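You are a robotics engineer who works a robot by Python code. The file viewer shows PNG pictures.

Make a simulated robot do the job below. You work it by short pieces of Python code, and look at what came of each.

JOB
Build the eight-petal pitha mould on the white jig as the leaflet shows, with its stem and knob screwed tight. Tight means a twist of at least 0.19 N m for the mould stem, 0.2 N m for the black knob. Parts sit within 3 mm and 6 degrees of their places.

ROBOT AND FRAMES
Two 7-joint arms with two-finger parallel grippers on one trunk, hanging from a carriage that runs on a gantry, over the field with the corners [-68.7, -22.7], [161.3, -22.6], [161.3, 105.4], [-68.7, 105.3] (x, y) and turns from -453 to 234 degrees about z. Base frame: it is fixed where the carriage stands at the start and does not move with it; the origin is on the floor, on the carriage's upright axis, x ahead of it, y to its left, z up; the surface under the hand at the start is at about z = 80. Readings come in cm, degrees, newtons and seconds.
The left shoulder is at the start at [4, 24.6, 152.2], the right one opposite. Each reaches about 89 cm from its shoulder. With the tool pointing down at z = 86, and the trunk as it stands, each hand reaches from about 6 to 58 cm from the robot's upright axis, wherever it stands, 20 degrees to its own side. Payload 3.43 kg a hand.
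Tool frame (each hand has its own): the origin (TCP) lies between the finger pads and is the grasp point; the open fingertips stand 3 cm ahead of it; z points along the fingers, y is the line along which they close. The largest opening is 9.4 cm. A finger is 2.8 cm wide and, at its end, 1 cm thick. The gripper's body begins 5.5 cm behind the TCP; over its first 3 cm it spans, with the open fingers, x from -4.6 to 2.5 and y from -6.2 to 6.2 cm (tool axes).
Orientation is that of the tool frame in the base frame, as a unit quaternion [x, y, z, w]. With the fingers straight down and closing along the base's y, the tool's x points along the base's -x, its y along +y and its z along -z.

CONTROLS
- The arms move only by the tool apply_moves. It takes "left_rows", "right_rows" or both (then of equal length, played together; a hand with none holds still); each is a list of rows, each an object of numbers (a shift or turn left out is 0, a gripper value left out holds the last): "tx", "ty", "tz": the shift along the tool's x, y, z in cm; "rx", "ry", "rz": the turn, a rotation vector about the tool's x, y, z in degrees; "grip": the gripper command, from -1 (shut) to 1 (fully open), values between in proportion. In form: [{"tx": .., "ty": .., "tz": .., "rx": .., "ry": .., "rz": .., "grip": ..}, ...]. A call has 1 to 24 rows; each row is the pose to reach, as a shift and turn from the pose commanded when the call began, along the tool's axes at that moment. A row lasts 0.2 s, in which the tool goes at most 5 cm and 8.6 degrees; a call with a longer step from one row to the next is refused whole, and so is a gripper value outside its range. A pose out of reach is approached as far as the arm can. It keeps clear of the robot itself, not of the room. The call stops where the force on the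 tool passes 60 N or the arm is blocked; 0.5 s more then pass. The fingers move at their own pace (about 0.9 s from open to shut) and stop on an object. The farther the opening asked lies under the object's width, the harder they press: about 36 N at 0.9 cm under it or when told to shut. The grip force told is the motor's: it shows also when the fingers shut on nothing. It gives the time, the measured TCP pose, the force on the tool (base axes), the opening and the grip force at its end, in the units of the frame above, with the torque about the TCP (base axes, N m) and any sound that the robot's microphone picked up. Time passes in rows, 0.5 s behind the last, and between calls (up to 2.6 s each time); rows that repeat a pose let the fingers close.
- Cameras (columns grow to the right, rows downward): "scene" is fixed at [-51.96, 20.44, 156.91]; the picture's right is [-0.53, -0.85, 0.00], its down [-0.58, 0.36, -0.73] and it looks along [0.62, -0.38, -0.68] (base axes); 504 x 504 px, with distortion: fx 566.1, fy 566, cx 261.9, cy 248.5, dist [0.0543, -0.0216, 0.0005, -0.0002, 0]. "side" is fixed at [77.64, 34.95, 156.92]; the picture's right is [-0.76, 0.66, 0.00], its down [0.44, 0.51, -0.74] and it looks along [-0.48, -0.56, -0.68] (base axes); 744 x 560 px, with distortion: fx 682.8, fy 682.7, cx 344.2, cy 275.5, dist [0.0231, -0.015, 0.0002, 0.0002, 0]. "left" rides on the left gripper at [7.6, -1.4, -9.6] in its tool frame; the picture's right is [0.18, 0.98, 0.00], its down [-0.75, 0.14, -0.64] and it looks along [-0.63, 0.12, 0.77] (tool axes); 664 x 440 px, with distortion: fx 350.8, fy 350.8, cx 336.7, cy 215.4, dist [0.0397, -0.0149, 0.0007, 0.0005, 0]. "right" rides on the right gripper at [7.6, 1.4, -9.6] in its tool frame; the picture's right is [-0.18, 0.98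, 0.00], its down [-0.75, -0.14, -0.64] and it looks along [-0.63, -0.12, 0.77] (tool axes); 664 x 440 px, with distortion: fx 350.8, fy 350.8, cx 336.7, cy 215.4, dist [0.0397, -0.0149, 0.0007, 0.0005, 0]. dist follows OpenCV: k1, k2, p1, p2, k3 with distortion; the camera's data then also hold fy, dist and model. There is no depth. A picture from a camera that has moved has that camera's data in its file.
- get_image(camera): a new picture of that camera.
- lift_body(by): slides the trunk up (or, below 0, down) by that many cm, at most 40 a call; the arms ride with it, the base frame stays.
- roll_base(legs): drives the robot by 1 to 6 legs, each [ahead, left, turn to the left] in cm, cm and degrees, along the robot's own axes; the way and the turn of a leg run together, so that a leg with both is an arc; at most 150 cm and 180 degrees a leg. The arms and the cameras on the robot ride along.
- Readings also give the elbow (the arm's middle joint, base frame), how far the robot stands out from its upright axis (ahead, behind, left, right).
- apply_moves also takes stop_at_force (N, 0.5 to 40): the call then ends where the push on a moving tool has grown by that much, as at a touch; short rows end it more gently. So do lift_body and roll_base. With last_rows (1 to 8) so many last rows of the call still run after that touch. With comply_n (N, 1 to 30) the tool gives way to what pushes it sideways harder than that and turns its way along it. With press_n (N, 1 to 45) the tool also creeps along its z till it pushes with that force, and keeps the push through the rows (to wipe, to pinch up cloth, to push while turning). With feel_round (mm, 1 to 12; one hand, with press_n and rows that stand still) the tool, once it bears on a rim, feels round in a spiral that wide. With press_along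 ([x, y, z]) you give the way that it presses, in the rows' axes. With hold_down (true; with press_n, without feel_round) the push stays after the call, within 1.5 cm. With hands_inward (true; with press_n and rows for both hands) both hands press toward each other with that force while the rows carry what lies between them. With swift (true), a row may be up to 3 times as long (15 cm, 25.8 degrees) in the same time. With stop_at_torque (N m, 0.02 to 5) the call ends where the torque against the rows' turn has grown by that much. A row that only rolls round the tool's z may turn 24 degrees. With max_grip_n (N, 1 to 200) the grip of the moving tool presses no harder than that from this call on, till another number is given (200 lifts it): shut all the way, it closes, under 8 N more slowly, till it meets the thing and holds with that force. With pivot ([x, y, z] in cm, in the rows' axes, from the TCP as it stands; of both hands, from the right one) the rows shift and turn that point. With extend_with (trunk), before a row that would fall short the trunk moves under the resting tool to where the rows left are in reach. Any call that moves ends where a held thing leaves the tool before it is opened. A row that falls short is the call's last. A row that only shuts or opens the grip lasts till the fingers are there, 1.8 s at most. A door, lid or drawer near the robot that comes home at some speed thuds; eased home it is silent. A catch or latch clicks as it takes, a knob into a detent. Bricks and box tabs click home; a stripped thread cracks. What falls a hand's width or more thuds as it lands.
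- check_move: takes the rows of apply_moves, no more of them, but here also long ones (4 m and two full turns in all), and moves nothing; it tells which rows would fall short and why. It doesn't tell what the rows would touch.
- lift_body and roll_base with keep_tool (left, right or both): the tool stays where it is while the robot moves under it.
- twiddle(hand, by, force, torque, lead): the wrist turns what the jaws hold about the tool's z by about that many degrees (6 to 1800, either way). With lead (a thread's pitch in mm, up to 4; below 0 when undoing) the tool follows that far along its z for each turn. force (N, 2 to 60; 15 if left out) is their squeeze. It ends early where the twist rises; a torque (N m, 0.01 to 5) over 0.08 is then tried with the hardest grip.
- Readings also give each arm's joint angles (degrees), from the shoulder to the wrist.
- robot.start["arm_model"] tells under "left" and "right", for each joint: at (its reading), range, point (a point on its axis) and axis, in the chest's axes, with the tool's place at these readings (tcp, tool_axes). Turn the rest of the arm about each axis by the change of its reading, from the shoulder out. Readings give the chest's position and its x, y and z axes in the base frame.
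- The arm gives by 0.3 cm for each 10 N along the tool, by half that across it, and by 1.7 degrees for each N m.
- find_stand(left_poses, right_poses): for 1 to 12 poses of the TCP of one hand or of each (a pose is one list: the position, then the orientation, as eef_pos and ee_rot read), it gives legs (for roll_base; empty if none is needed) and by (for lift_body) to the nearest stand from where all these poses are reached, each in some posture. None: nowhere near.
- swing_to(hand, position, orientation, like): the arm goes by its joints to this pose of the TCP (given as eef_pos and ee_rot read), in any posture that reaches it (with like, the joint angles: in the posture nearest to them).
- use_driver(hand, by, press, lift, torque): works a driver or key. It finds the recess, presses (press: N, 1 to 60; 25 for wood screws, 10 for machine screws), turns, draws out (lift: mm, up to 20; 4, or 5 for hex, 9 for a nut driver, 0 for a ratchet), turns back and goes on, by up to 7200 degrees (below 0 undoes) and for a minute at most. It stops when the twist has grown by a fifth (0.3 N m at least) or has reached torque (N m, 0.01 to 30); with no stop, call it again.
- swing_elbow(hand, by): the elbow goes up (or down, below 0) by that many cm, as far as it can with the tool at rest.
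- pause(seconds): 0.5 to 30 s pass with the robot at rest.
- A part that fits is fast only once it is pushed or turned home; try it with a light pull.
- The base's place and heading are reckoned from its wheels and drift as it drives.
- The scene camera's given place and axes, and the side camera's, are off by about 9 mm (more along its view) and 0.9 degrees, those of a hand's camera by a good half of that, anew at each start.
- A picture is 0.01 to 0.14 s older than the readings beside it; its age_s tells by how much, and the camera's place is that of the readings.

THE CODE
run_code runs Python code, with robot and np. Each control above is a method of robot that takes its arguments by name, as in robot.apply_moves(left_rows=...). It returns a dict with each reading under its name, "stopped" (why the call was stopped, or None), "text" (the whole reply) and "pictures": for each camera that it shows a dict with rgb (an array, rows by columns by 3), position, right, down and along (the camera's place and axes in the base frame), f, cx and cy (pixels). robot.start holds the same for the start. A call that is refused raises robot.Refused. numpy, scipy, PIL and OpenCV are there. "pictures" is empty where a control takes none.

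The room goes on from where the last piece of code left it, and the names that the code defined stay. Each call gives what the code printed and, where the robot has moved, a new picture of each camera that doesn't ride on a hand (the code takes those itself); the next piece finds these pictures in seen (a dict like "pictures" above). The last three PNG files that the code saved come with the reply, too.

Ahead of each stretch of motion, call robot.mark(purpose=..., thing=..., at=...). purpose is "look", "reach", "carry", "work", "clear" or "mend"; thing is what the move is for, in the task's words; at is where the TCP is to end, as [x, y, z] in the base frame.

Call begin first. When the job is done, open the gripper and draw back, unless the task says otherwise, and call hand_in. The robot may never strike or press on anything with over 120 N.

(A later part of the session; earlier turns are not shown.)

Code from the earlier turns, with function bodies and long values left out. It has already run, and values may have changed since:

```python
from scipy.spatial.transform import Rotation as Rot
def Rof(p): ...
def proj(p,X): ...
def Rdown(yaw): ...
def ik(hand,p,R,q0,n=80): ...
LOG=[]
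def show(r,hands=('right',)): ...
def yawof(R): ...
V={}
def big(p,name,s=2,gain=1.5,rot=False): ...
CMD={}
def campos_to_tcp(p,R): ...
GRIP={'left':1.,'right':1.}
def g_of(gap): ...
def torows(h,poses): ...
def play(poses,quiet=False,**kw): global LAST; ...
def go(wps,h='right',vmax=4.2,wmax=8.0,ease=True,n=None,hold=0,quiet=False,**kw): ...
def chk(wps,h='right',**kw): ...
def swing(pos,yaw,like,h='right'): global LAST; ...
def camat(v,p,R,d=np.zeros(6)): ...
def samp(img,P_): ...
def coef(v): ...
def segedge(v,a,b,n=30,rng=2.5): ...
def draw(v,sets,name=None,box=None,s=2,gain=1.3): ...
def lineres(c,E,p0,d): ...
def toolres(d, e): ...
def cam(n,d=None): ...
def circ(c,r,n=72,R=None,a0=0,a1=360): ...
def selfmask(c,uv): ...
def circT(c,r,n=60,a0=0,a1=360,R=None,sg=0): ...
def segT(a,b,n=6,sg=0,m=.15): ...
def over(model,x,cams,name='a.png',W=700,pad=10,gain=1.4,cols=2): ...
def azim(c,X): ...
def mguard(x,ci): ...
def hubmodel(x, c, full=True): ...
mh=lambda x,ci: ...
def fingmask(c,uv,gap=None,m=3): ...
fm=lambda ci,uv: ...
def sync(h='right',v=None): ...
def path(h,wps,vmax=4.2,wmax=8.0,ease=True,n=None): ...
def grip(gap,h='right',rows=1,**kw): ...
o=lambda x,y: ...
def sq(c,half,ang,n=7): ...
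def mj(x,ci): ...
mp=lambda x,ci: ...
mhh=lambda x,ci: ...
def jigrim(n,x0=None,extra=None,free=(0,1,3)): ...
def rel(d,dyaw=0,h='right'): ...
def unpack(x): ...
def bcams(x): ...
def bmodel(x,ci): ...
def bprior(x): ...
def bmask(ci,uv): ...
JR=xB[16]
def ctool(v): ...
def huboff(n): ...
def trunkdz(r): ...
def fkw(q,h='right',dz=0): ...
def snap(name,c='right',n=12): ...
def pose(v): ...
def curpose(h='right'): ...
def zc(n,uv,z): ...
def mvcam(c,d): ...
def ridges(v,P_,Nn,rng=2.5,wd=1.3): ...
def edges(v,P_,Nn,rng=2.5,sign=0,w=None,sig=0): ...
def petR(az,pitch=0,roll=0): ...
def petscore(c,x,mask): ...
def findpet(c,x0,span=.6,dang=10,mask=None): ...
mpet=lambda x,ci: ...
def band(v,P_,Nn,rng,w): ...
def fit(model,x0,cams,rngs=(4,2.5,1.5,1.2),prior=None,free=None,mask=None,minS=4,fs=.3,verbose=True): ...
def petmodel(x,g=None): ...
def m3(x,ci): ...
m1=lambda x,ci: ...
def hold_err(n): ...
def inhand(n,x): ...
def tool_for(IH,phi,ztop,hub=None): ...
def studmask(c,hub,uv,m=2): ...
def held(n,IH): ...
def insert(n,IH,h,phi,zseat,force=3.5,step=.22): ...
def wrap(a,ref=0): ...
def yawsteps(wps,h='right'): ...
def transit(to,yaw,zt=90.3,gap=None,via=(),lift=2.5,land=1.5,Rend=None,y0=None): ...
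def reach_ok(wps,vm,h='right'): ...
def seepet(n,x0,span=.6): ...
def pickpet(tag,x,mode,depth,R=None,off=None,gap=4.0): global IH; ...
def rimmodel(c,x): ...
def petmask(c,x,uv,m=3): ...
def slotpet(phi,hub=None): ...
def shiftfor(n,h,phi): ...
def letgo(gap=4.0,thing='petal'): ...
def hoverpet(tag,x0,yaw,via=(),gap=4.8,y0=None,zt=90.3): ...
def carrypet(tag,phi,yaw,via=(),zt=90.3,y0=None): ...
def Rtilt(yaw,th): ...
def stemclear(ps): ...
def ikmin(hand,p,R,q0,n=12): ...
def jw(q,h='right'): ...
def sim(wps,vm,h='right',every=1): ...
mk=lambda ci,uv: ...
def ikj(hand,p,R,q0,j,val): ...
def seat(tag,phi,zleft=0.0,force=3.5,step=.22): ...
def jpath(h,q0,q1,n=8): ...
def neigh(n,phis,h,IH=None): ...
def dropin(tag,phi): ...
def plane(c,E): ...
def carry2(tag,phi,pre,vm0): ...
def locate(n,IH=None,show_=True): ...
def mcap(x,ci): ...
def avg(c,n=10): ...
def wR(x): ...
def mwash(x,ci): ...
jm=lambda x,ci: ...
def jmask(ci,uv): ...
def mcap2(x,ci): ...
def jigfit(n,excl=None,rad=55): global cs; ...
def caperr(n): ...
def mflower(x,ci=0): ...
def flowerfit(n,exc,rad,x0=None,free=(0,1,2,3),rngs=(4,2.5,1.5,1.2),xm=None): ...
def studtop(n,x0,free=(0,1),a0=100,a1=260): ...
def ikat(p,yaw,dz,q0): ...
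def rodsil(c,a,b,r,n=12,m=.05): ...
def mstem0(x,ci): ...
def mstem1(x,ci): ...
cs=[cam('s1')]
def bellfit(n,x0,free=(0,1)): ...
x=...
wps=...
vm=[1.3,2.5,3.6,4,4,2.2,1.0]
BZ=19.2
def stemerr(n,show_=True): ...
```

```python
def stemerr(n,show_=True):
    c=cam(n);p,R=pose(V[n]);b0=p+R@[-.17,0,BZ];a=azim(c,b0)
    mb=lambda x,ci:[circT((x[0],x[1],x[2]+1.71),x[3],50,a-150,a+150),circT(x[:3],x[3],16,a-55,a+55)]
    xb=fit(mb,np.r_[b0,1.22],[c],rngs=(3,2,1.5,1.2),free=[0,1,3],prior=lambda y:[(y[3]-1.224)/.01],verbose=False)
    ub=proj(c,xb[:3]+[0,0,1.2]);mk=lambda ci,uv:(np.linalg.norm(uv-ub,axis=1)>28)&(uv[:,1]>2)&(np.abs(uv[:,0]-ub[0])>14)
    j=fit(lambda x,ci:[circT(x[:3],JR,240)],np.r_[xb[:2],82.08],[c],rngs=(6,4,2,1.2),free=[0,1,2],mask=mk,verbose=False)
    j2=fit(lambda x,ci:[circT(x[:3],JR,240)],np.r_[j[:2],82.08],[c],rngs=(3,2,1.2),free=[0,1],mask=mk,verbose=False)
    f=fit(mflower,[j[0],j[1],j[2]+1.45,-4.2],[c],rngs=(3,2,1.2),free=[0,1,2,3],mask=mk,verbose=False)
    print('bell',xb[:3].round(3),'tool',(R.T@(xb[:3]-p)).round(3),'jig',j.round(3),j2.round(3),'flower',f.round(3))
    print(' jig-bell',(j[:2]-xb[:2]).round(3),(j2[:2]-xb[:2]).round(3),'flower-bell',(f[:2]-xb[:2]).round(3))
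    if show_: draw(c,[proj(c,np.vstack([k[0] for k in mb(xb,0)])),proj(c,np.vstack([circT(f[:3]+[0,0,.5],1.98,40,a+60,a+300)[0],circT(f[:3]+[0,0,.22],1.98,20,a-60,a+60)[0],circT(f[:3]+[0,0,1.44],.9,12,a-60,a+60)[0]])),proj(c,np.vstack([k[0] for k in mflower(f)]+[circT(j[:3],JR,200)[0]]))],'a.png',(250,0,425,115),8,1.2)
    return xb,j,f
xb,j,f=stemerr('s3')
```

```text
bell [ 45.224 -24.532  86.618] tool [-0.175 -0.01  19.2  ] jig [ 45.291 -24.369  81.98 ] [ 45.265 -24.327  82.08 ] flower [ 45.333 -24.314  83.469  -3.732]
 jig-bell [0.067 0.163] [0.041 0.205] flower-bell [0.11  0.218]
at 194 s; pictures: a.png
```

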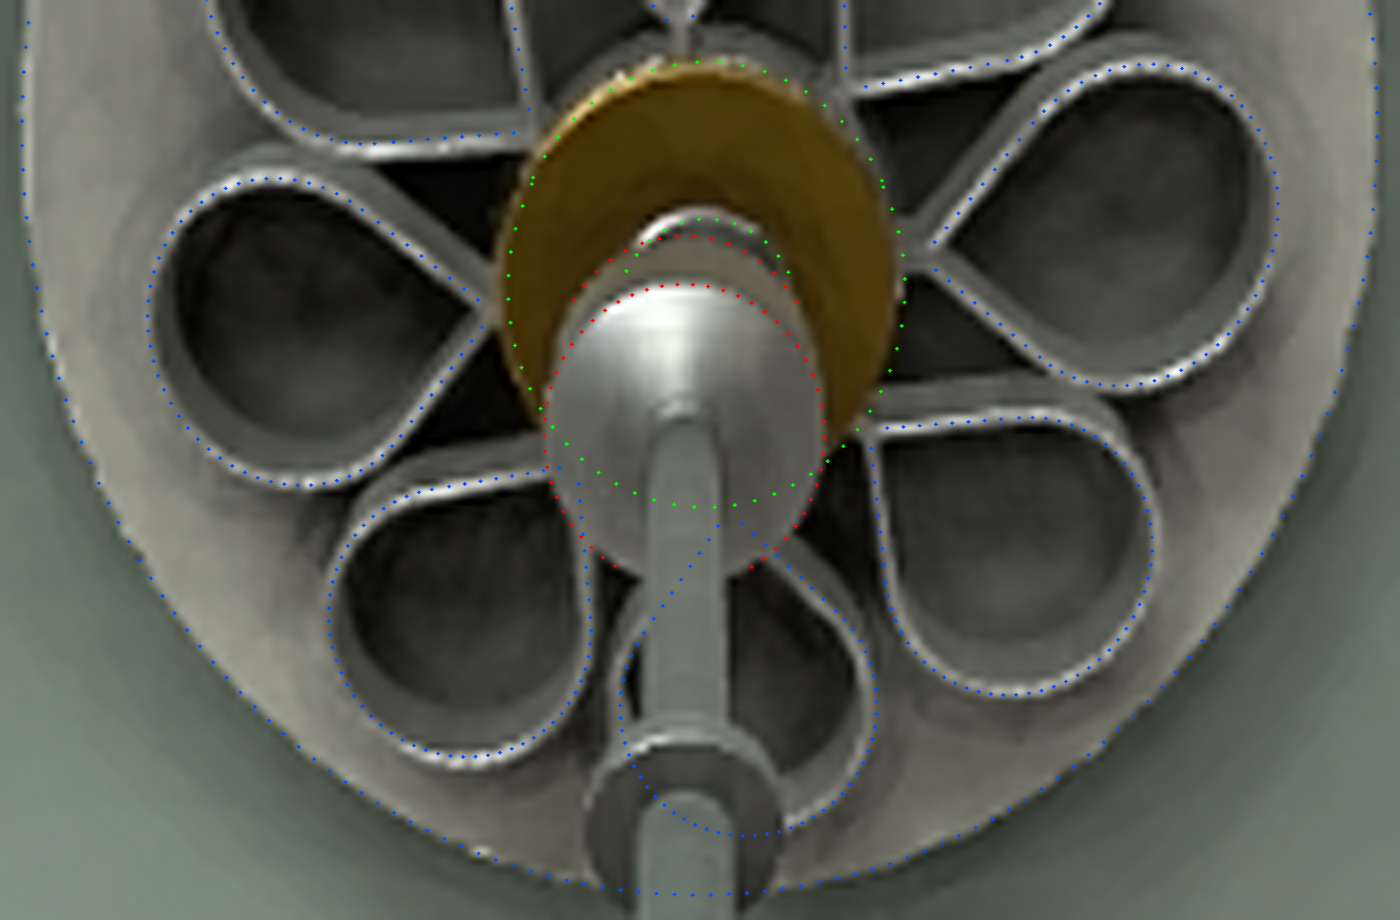

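```python
p,R=CMD['right']
go([(p+[.06,.02,-.35],Rot.from_euler('x',.5,degrees=True).as_matrix()@R)],n=2,stop_at_force=3)
snap('s4');xb,j,f=stemerr('s4');print(pose(V['s4']))
```

```text
t=194.2 stopped=None
 right pos=[45.05, -24.45, 105.45] yaw=-45.03 z=[ 0.003  0.003 -1.   ] F=[-0.1, 0.8, -0.7] T=[-0.01, 0.01, -0.01] gap=0.54 gf=35.8 q=[12.8, -9.0, -27.8, 80.7, -14.2, -96.2, 27.6] 
  ["right joints allow a turn about the tool's z of: [120.0, -10.0]", 'stops so far: 1, the hardest at 66 N']
  cmd [ 45.11 -24.28 105.5 ] err [-0.06 -0.17 -0.05] trunk [-70.8, 7.3]
bell [ 45.257 -24.42   86.273] tool [-0.174 -0.02  19.2  ] jig [ 45.253 -24.388  81.997] [ 45.229 -24.353  82.08 ] flower [ 45.299 -24.334  83.47   -3.618]
 jig-bell [-0.004  0.032] [-0.028  0.066] flower-bell [0.042 0.086]
(array([ 45.082, -24.337, 105.473]), array([[-0.706,  0.708,  0.003],
       [ 0.708,  0.706,  0.003],
       [-0.   ,  0.004, -1.   ]]))
at 194 s; pictures: scene, side, a.png
```

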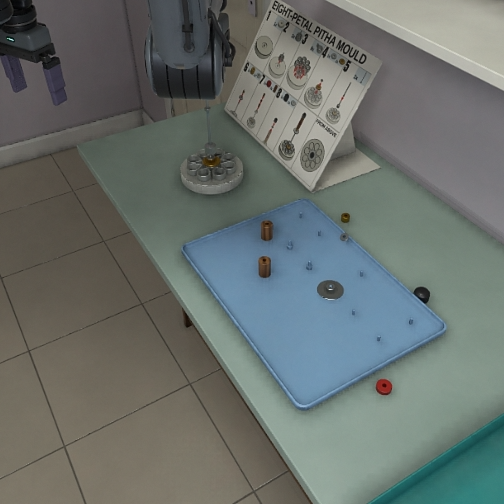

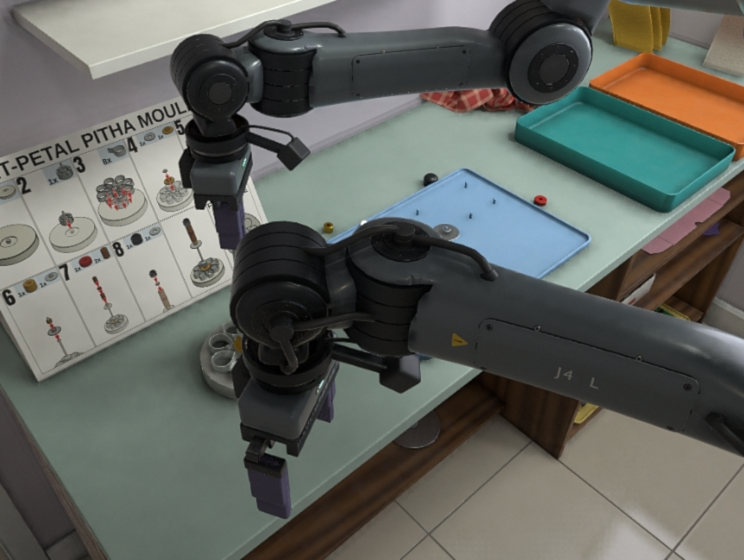

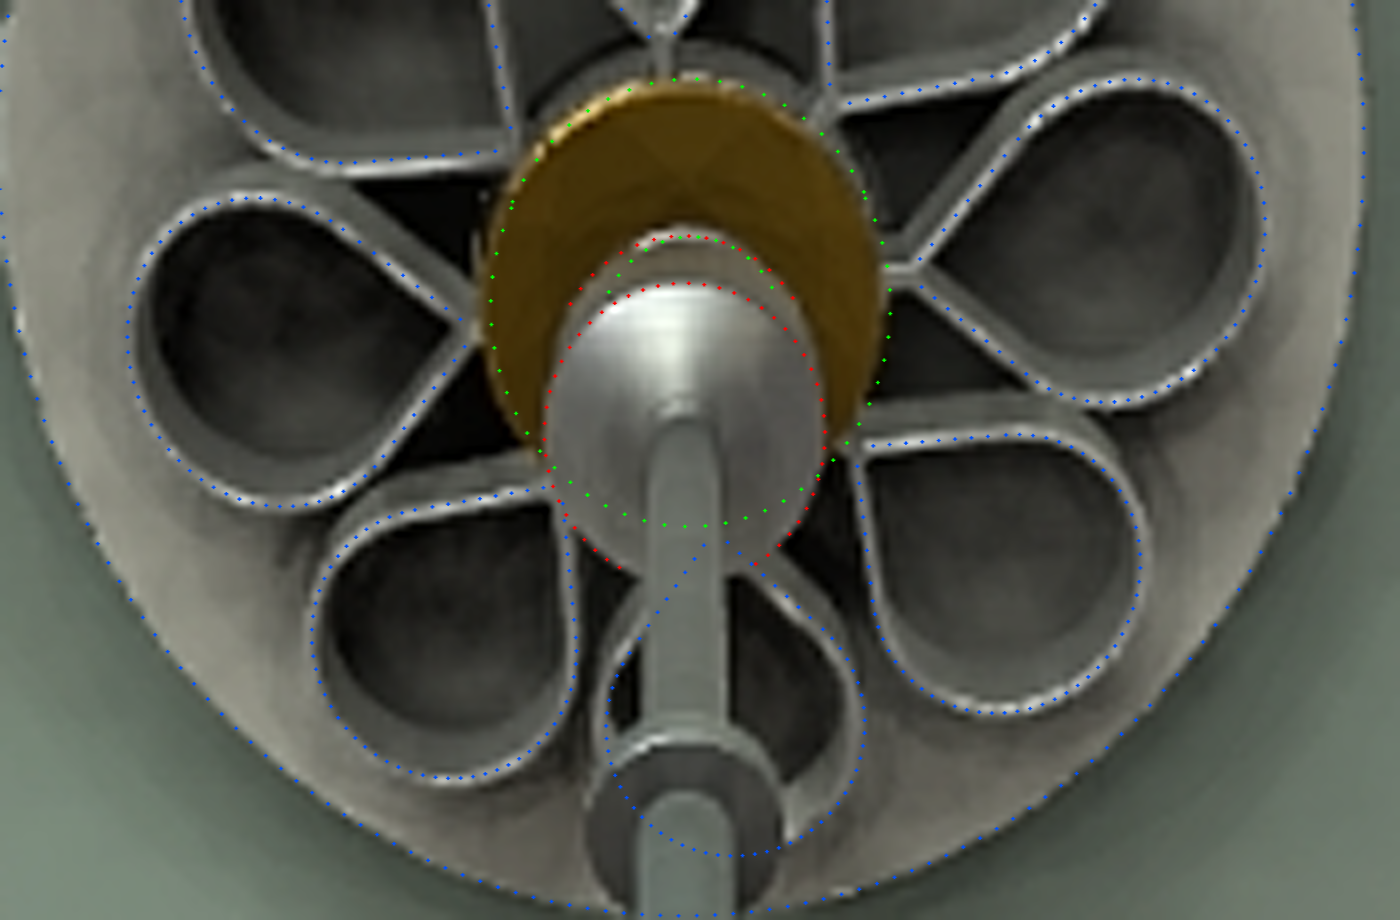

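```python
go([rel([0,.03,-.2]),rel([0,.03,-1.2])],vmax=[.15,.15],ease=False,stop_at_force=3)
snap('s5');xb,j,f=stemerr('s5');print(pose(V['s5']))
```

```text
t=196.6 stopped=stopped in row 9 (right hand): the force on the tool changed by as much as was asked; the commanded pose now lies on the row's line, as far along as the tool got
 right pos=[45.14, -24.32, 104.52] yaw=-45.03 z=[ 0.003  0.001 -1.   ] F=[0.3, 0.1, -0.3] T=[-0.02, 0.07, -0.02] gap=0.54 gf=35.7 q=[13.0, -8.7, -28.3, 79.2, -13.9, -94.8, 27.8] 
  ["right joints allow a turn about the tool's z of: [100.0, -30.0]", 'stops so far: 1, the hardest at 66 N', "stopped in row 9 (right hand): the force on the tool changed by as much as was asked; the commanded pose now lies on the row's line, as far along as the tool got"]
  cmd [ 45.14 -24.32 104.52] err [0. 0. 0.] trunk [-70.7, 7.4]
bell [ 45.247 -24.39   85.302] tool [-0.175 -0.02  19.2  ] jig [ 45.264 -24.433  81.931] [ 45.219 -24.369  82.08 ] flower [ 45.305 -24.369  83.423  -3.725]
 jig-bell [ 0.017 -0.043] [-0.028  0.021] flower-bell [0.058 0.021]
(array([ 45.103, -24.291, 104.502]), array([[-0.706,  0.708,  0.002],
       [ 0.708,  0.706,  0.002],
       [ 0.   ,  0.003, -1.   ]]))
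at 197 s; pictures: scene, side, a.png
```

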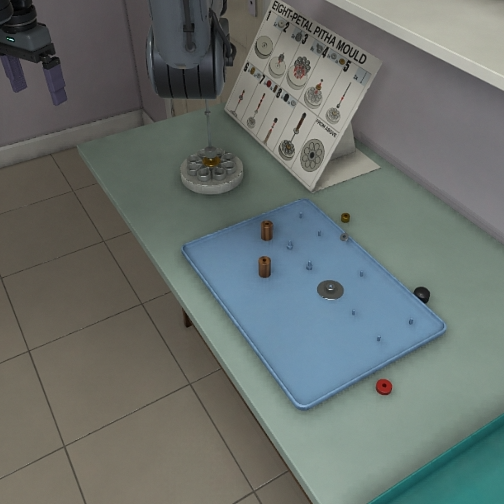

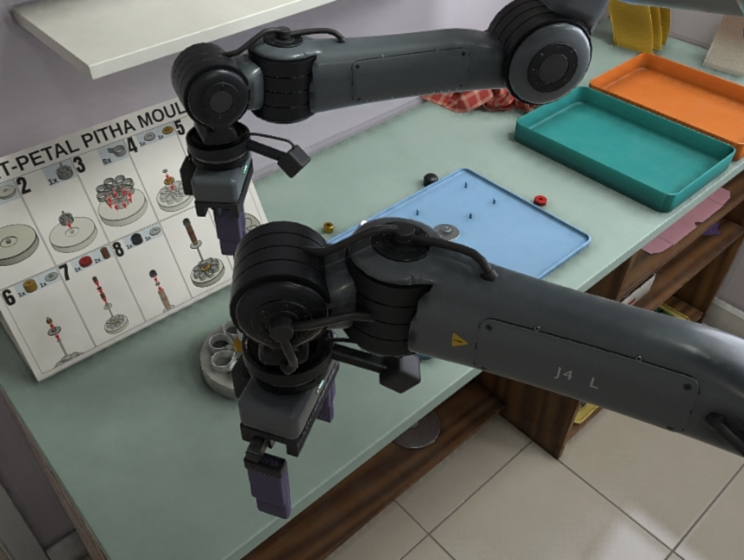

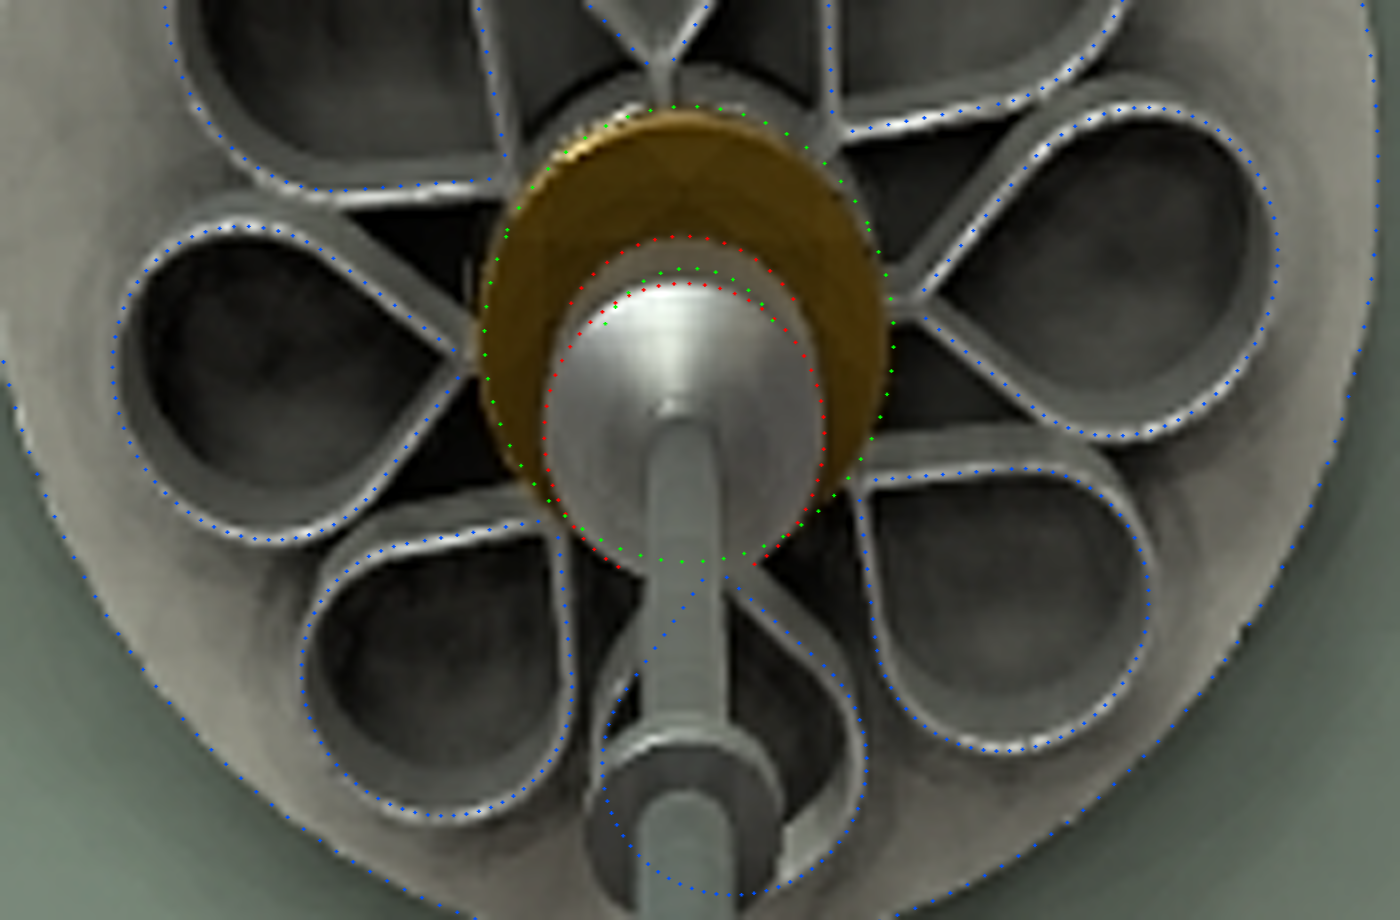

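```python
rows=[{'rz':float(a),'grip':-1} for a in (0,8,22,40,58,76,94,112,126,135)]
print(robot.check_move(right_rows=rows)['text'])
robot.mark(purpose='work',thing='mould stem',at=[45.14,-24.32,104.15])
r=robot.apply_moves(right_rows=rows,press_n=3,stop_at_torque=0.12);LAST=r;LOG.append(r);show(r);sync('right')
snap('s6');xb,j,f=stemerr('s6');print(pose(V['s6']))
```

```text
every row is in reach
t=199.2 stopped=None
 right pos=[45.13, -24.37, 104.49] yaw=179.89 z=[ 0.002  0.004 -1.   ] F=[0.2, -0.3, 0.3] T=[-0.05, 0.07, 0.02] gap=0.54 gf=35.6 q=[15.6, -9.4, -39.7, 75.7, 40.7, -94.8, 119.4] 
  ["right joints allow a turn about the tool's z of: [0.0, -160.0]", 'stops so far: 1, the hardest at 66 N']
bell [ 44.982 -24.243  85.255] tool [-0.149  0.011 19.2  ] jig [ 44.873 -24.181  81.987] [ 44.92 -24.19  82.08] flower [ 44.974 -24.186  83.484  -3.984]
 jig-bell [-0.109  0.062] [-0.062  0.053] flower-bell [-0.009  0.057]
(array([ 45.114, -24.331, 104.455]), array([[ 1.   , -0.002,  0.001],
       [-0.002, -1.   ,  0.005],
       [ 0.001, -0.005, -1.   ]]))
at 199 s; pictures: scene, side, a.png
```

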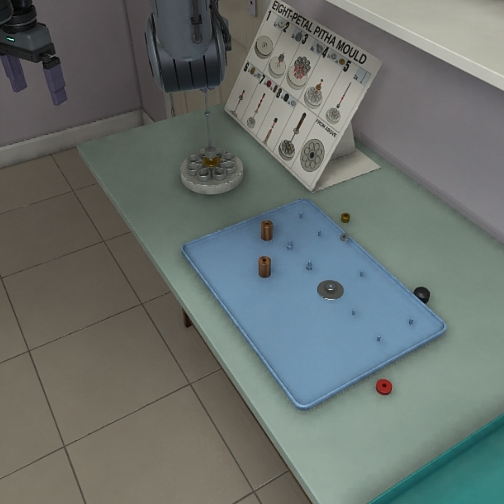

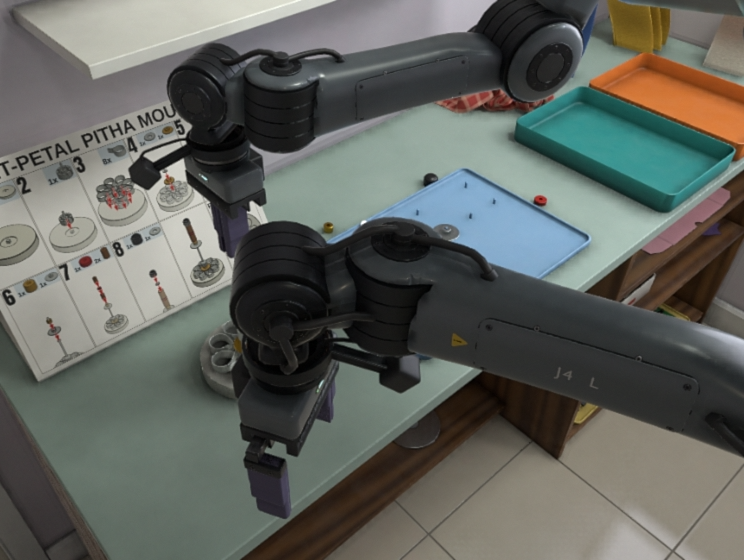

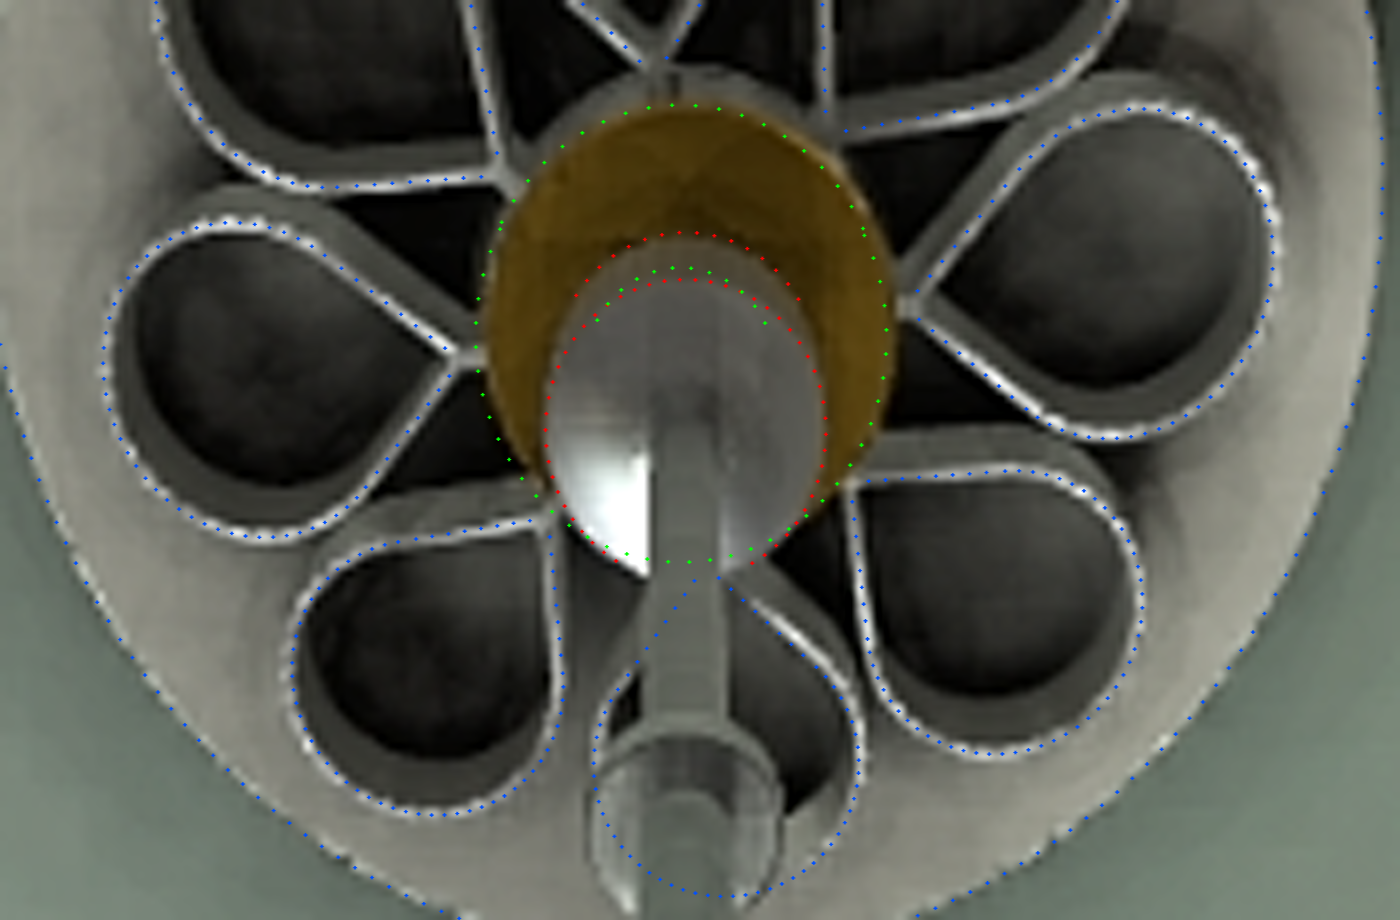

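```python
robot.mark(purpose='work',thing='mould stem',at=[45.14,-24.33,104.15])
r=robot.twiddle(hand='right',by=1440,force=15,torque=0.06,lead=1);LAST=r;LOG.append(r);show(r);sync('right');print([k for k in r if 'left' not in k])
v=snap('s7');big(v,'a.png')
```

```text
t=245.4 stopped=the arm was blocked (arm near the robot's body); the commanded pose is now the measured one
 right pos=[44.9, -24.34, 104.41] yaw=-160.08 z=[ 0.012  0.002 -1.   ] F=[0.6, 0.8, 0.5] T=[-0.04, -0.01, 0.01] gap=1.25 gf=0.0 q=[15.4, -9.8, -40.1, 75.4, 45.7, -94.1, 94.8] 
  ['stops so far: 2, the hardest at 66 N', "stopped: the arm was blocked (arm near the robot's body); the commanded pose is now the measured one", 'fingers rolled: 460.0', 'strokes: 6']
['stopped', 'text', 'clock', 'right_eef_pos', 'right_ee_rot', 'right_contact_force', 'right_wrist_torque', 'right_finger_gap', 'right_gripper_force', 'right_joint angles', 'right_elbow', 'robot x, y, heading', 'stands out', 'chest position', 'chest axes', 'stops so far', 'fingers rolled', 'strokes', 'pictures']
at 245 s; pictures: scene, side, a.png
```

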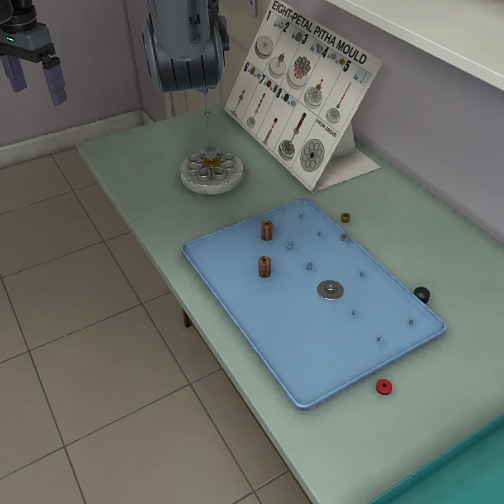

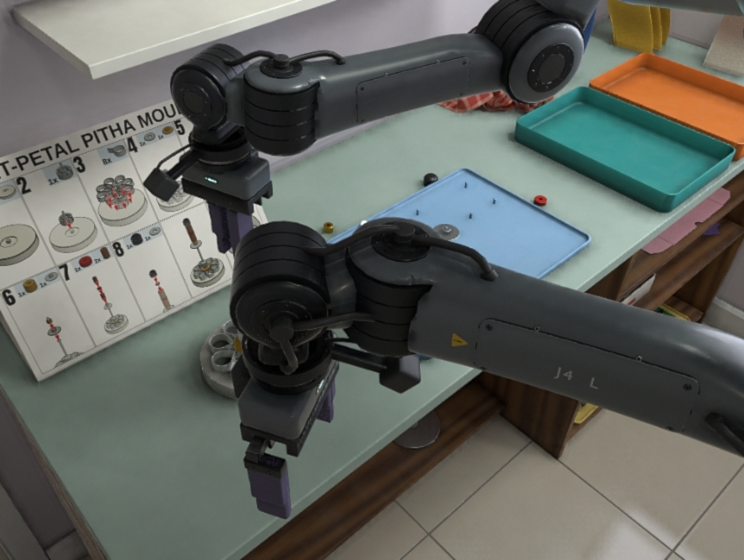

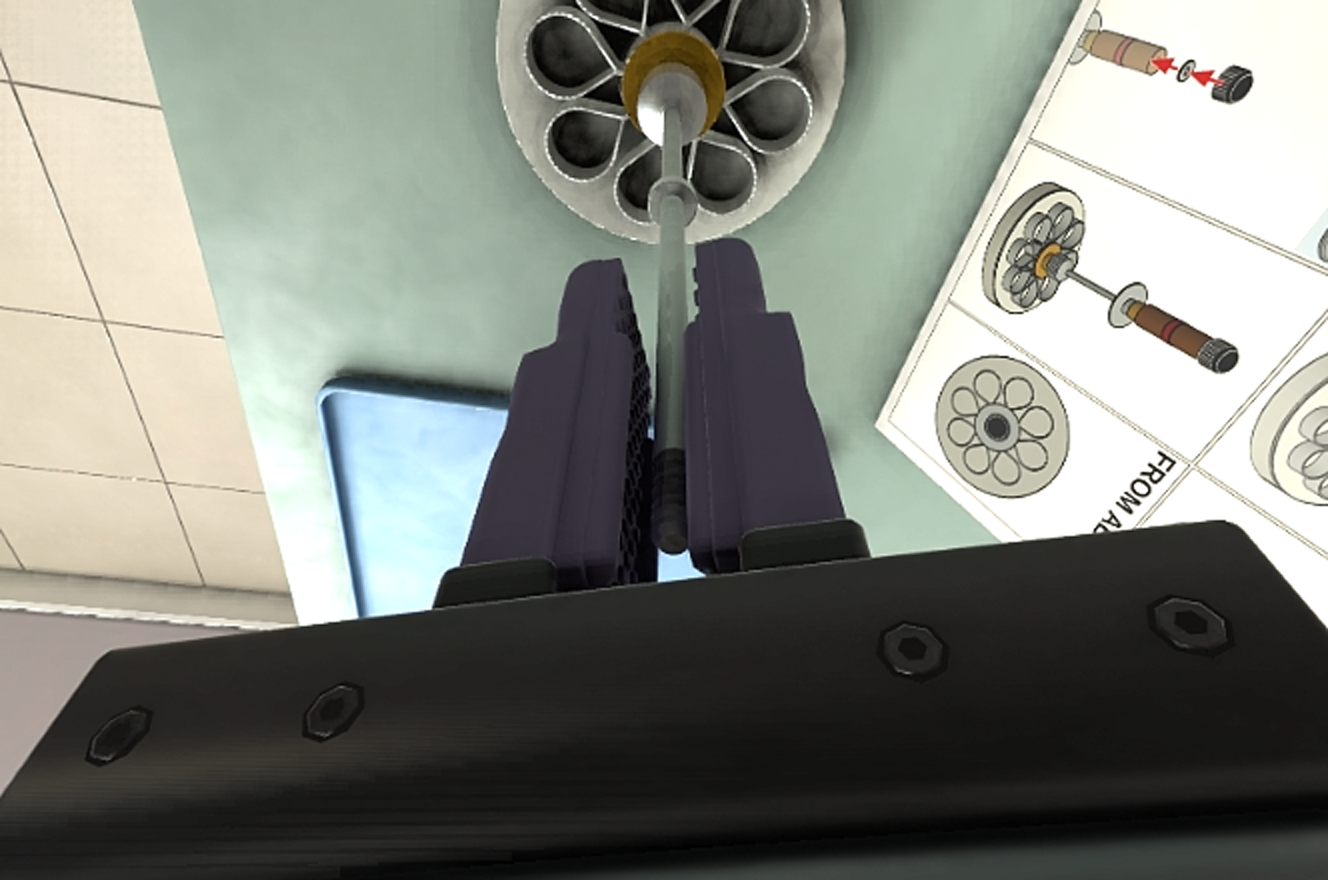

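```python
print(LAST['text'])
SL=dict(Rb=1.222,hk=1.71,zc=10.55,Rc=.629,tc=.42,r=.29,L=22.25)
def stemR(x): return Rot.from_rotvec([x[3],x[4],0],degrees=True).as_matrix()
def mstem2(x,ci,parts='bct'):
    c=cs[ci];R=stemR(x);P=lambda z:x[:3]+R[:,2]*z;a=azim(c,x);o=[]
    if 'b' in parts:o+=[circT(P(SL['hk']),SL['Rb'],40,a-150,a+150,R),circT(P(0),SL['Rb'],16,a-55,a+55,R)]+rodsil(c,P(5),P(8),SL['r'],10)
    if 'c' in parts:o+=[circT(P(SL['zc']),SL['Rc'],24,a-120,a+120,R),circT(P(SL['zc']-SL['tc']),SL['Rc'],16,a-55,a+55,R)]
    o+=rodsil(c,P(13),P(19.7),SL['r'],30)
    if 't' in parts:o+=[circT(P(SL['L']-.1),.28,12,a+120,a+240,R),circT(P(SL['L']-1.72),.3,10,a-50,a+50,R)]
    return o
for n,x0 in(('s0',[-11.17,-32.63,80.38,0,0]),('s1',[-11.17,-32.63,80.38,0,0]),('s7',[45.0,-24.25,85.15,0,0])):
    cs=[cam(n)];x=fit(mstem2,x0,cs,rngs=(5,3,2,1.2),mask=lambda ci,uv:fingmask(cs[ci],uv,m=1));p,R=pose(V[n])
    print(n,'top',x[:3]+stemR(x)[:,2]*SL['L'],'tcp',p,R[:,2])
xb,j,f=stemerr('s7',False)
draw(cs[0],[proj(cs[0],np.vstack([k[0] for k in mstem2(x,0)]))],'a.png',(280,10,390,290),4,1.8);
```

```text
clock: 245.4
left_eef_pos: [58.04, 5.07, 105.08]
left_ee_rot: [0.504, 0.864, 0.0, 0.0]
left_contact_force: [0.5, -0.2, -0.5]
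left_wrist_torque: [0.04, 0.0, 0.0]
left_finger_gap: 9.39
left_gripper_force: 0.0
left_joint angles: [-29.8, 5.8, -5.5, 124.1, 30.0, -94.5, -22.3]
left_elbow: [41.44, 36.09, 124.51]
right_eef_pos: [44.9, -24.34, 104.41]
right_ee_rot: [0.985, 0.173, 0.006, 0.0]
right_contact_force: [0.6, 0.8, 0.5]
right_wrist_torque: [-0.04, -0.01, 0.01]
right_finger_gap: 1.25
right_gripper_force: 0.0
right_joint angles: [15.4, -9.8, -40.1, 75.4, 45.7, -94.1, 94.8]
right_elbow: [14.59, -7.7, 124.2]
trunk travel left (down, up): [-70.7, 7.4]
robot x, y, heading: [22.01, 13.93, -60.6]
stands out: [49.6, 16.8, 33.3, 31.2]
chest position: [22.15, 13.77, 155.49]
chest axes: [[0.4903, -0.8715, 0.0], [0.8715, 0.4903, 0.0], [0.0, 0.0, 1.0]]
stops so far: 2, the hardest at 66 N
stopped: the arm was blocked (arm near the robot's body); the commanded pose is now the measured one
fingers rolled: 460.0
strokes: 6
fit [-11.35  -32.699  80.277  -0.124   0.156] n 183 med 0.191
s0 top [-11.289 -32.651 102.527] tcp [-10.245 -32.182 100.404] [ 0.004 -0.001 -1.   ]
fit [-11.34  -32.708  80.31   -0.19    0.079] n 189 med 0.149
s1 top [-11.31  -32.634 102.559] tcp [-11.153 -32.592  99.49 ] [ 0.001 -0.007 -1.   ]
fit [ 45.    -24.283  85.311  -0.177   0.295] n 163 med 0.183
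s7 top [ 45.114 -24.214 107.56 ] tcp [ 44.975 -24.231 104.349] [ 0.012  0.003 -1.   ]
bell [ 44.97  -24.288  85.148] tool [-0.257  0.019 19.199] jig [ 44.865 -24.249  81.982] [ 44.911 -24.237  82.08 ] flower [ 44.906 -24.257  83.365  -4.47 ]
 jig-bell [-0.105  0.039] [-0.059  0.05 ] flower-bell [-0.064  0.03 ]
at 245 s; pictures: a.png
```

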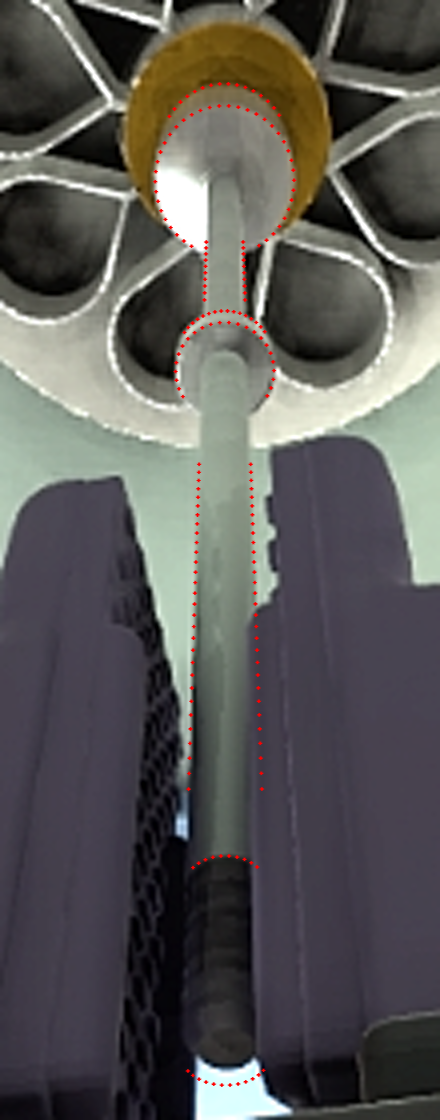

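```python
def call(rows,quiet=False,**kw):
    global LAST
    r=robot.apply_moves(right_rows=rows,**kw);LAST=r;LOG.append(r)
    if 'grip' in rows[-1]:GRIP['right']=rows[-1]['grip']
    if not quiet:show(r)
    return r
def rollpts(a,step=21):
    n=int(np.ceil(abs(a)/step+1));t=np.arange(1,n+1)/n;k=min(1/n,.5)
    return a*np.where(t<k,t*t/(2*k),np.where(t>1-k,(1-k)-(1-t)**2/(2*k),t-k/2))/(1-k)
def back(pos,y0,gap,close=True):
    """open, roll back to y0 about the upright through pos, shut"""
    p,R=CMD['right'];ya=wrap(yawof(R),-110);g=g_of(gap);ps=[]
    if GRIP['right']<g-.02: ps.append((p,R,g))
    ps.append((np.array(pos),Rdown(ya+3),g))
    ps+=[(np.array(pos),Rdown(ya+3+a),g) for a in rollpts(y0-ya-3)]
    if close: ps+=[(np.array(pos),Rdown(y0),g),(np.array(pos),Rdown(y0),-1)]
    return ps
def fwd(a,tq,step=21,quiet=False,**kw):
    p,R=CMD['right'];r=call([{'rz':float(b),'grip':-1} for b in rollpts(a,step)],quiet,stop_at_torque=tq,**kw)
    CMD['right']=[p,R@Rot.from_euler('z',a,degrees=True).as_matrix()]
    if r['stopped']:sync('right')
    return r
CMD['right']=[np.array(LAST['right_eef_pos']),Rot.from_quat(LAST['right_ee_rot']).as_matrix()];GRIP['right']=g_of(1.25)
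SP=np.array([45.1,-24.32,104.35])
ps=back(SP,-25,1.6)[1:];print(robot.check_move(right_rows=torows('right',ps+[(SP,Rdown(-25-a),-1) for a in rollpts(140)]))['text'])
play({'right':ps},max_grip_n=35)
v=snap('s8');print(pose(v))
```

```text
every row is in reach
t=248.3 stopped=None
 right pos=[45.21, -24.35, 104.32] yaw=-25.07 z=[ 0.006 -0.001 -1.   ] F=[0.8, 0.4, 0.0] T=[0.0, -0.01, 0.02] gap=0.56 gf=36.4 q=[13.1, -8.6, -28.1, 78.8, -16.5, -94.4, 10.1] 
  ["right joints allow a turn about the tool's z of: [100.0, -30.0]", 'stops so far: 2, the hardest at 66 N']
  cmd [ 45.1  -24.32 104.35] err [ 0.11 -0.03 -0.03] trunk [-70.7, 7.4]
(array([ 45.151, -24.239, 104.287]), array([[-0.906,  0.423,  0.004],
       [ 0.423,  0.906, -0.002],
       [-0.004,  0.   , -1.   ]]))
at 248 s; pictures: scene, side
```

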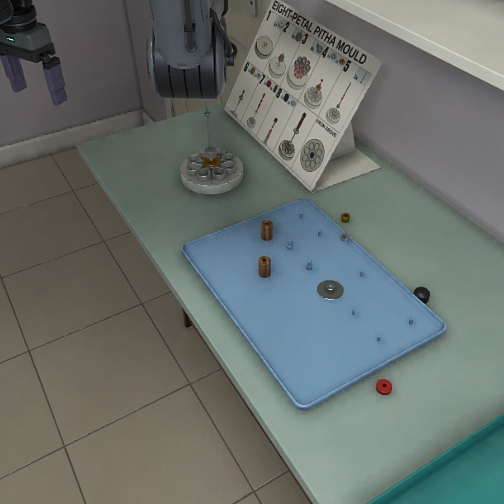

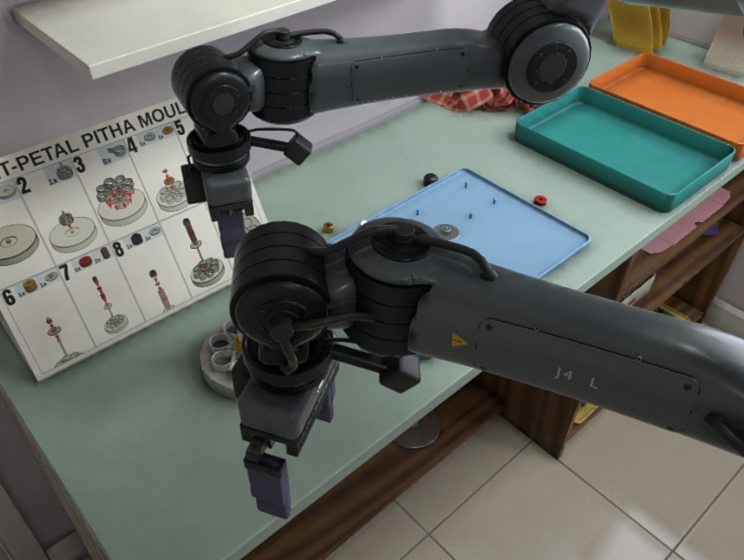

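```python
def back(pos,y0,gap,close=True):
    p,R=CMD['right'];ya=wrap(yawof(R),-90);g=g_of(gap);ps=[];pos=np.array(pos)
    if GRIP['right']<g-.02: ps.append((p,R,g))
    ps.append((pos,Rdown(ya+6),g))
    ps+=[(pos,Rdown(ya+6+a),g) for a in rollpts(y0-ya-6,22)]
    if close: ps+=[(pos,Rdown(y0),-1)]
    return ps
r=fwd(140,.08)
if not r['stopped']:
    ps=back(SP,15,1.6);t=robot.check_move(right_rows=torows('right',ps+[(SP,Rdown(15-a),-1) for a in rollpts(180)]))['text'];print(t)
    if t.startswith('every'):
        play({'right':ps})
        r=fwd(180,.08)
v=snap('s9');xb,j,f=stemerr('s9')
```

```text
t=250.9 stopped=None
 right pos=[45.21, -24.31, 104.3] yaw=-165.07 z=[-0.01  -0.003 -1.   ] F=[-0.2, -0.2, -0.7] T=[-0.07, 0.14, 0.0] gap=0.56 gf=36.1 q=[14.8, -8.7, -38.7, 76.7, 31.5, -94.6, 112.5] 
  ["right joints allow a turn about the tool's z of: [0.0, -130.0]", 'stops so far: 2, the hardest at 66 N']
every row is in reach
t=255.3 stopped=None
 right pos=[45.29, -24.26, 104.5] yaw=15.29 z=[ 0.001  0.004 -1.   ] F=[0.4, -0.6, 1.1] T=[-0.09, 0.01, 0.03] gap=0.56 gf=36.1 q=[14.2, -9.6, -24.7, 77.1, -30.2, -94.7, -19.5] 
  ["right joints allow a turn about the tool's z of: [130.0, 0.0]", 'stops so far: 2, the hardest at 66 N']
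  cmd [ 45.1  -24.32 104.35] err [0.19 0.06 0.15] trunk [-70.7, 7.4]
t=257.8 stopped=None
 right pos=[45.21, -24.28, 104.41] yaw=-165.30 z=[-0.004 -0.001 -1.   ] F=[-0.8, -1.0, 4.1] T=[0.11, 0.21, -0.01] gap=0.56 gf=35.8 q=[14.9, -8.6, -39.1, 77.0, 32.8, -94.9, 111.6] 
  ["right joints allow a turn about the tool's z of: [0.0, -140.0]", 'stops so far: 2, the hardest at 66 N']
bell [ 45.06  -24.232  85.195] tool [ 0.036  0.005 19.199] jig [ 44.914 -24.227  81.995] [ 44.956 -24.221  82.08 ] flower [ 44.889 -24.226  83.257  -6.328]
 jig-bell [-0.146  0.005] [-0.104  0.011] flower-bell [-0.171  0.006]
at 258 s; pictures: scene, side, a.png
```

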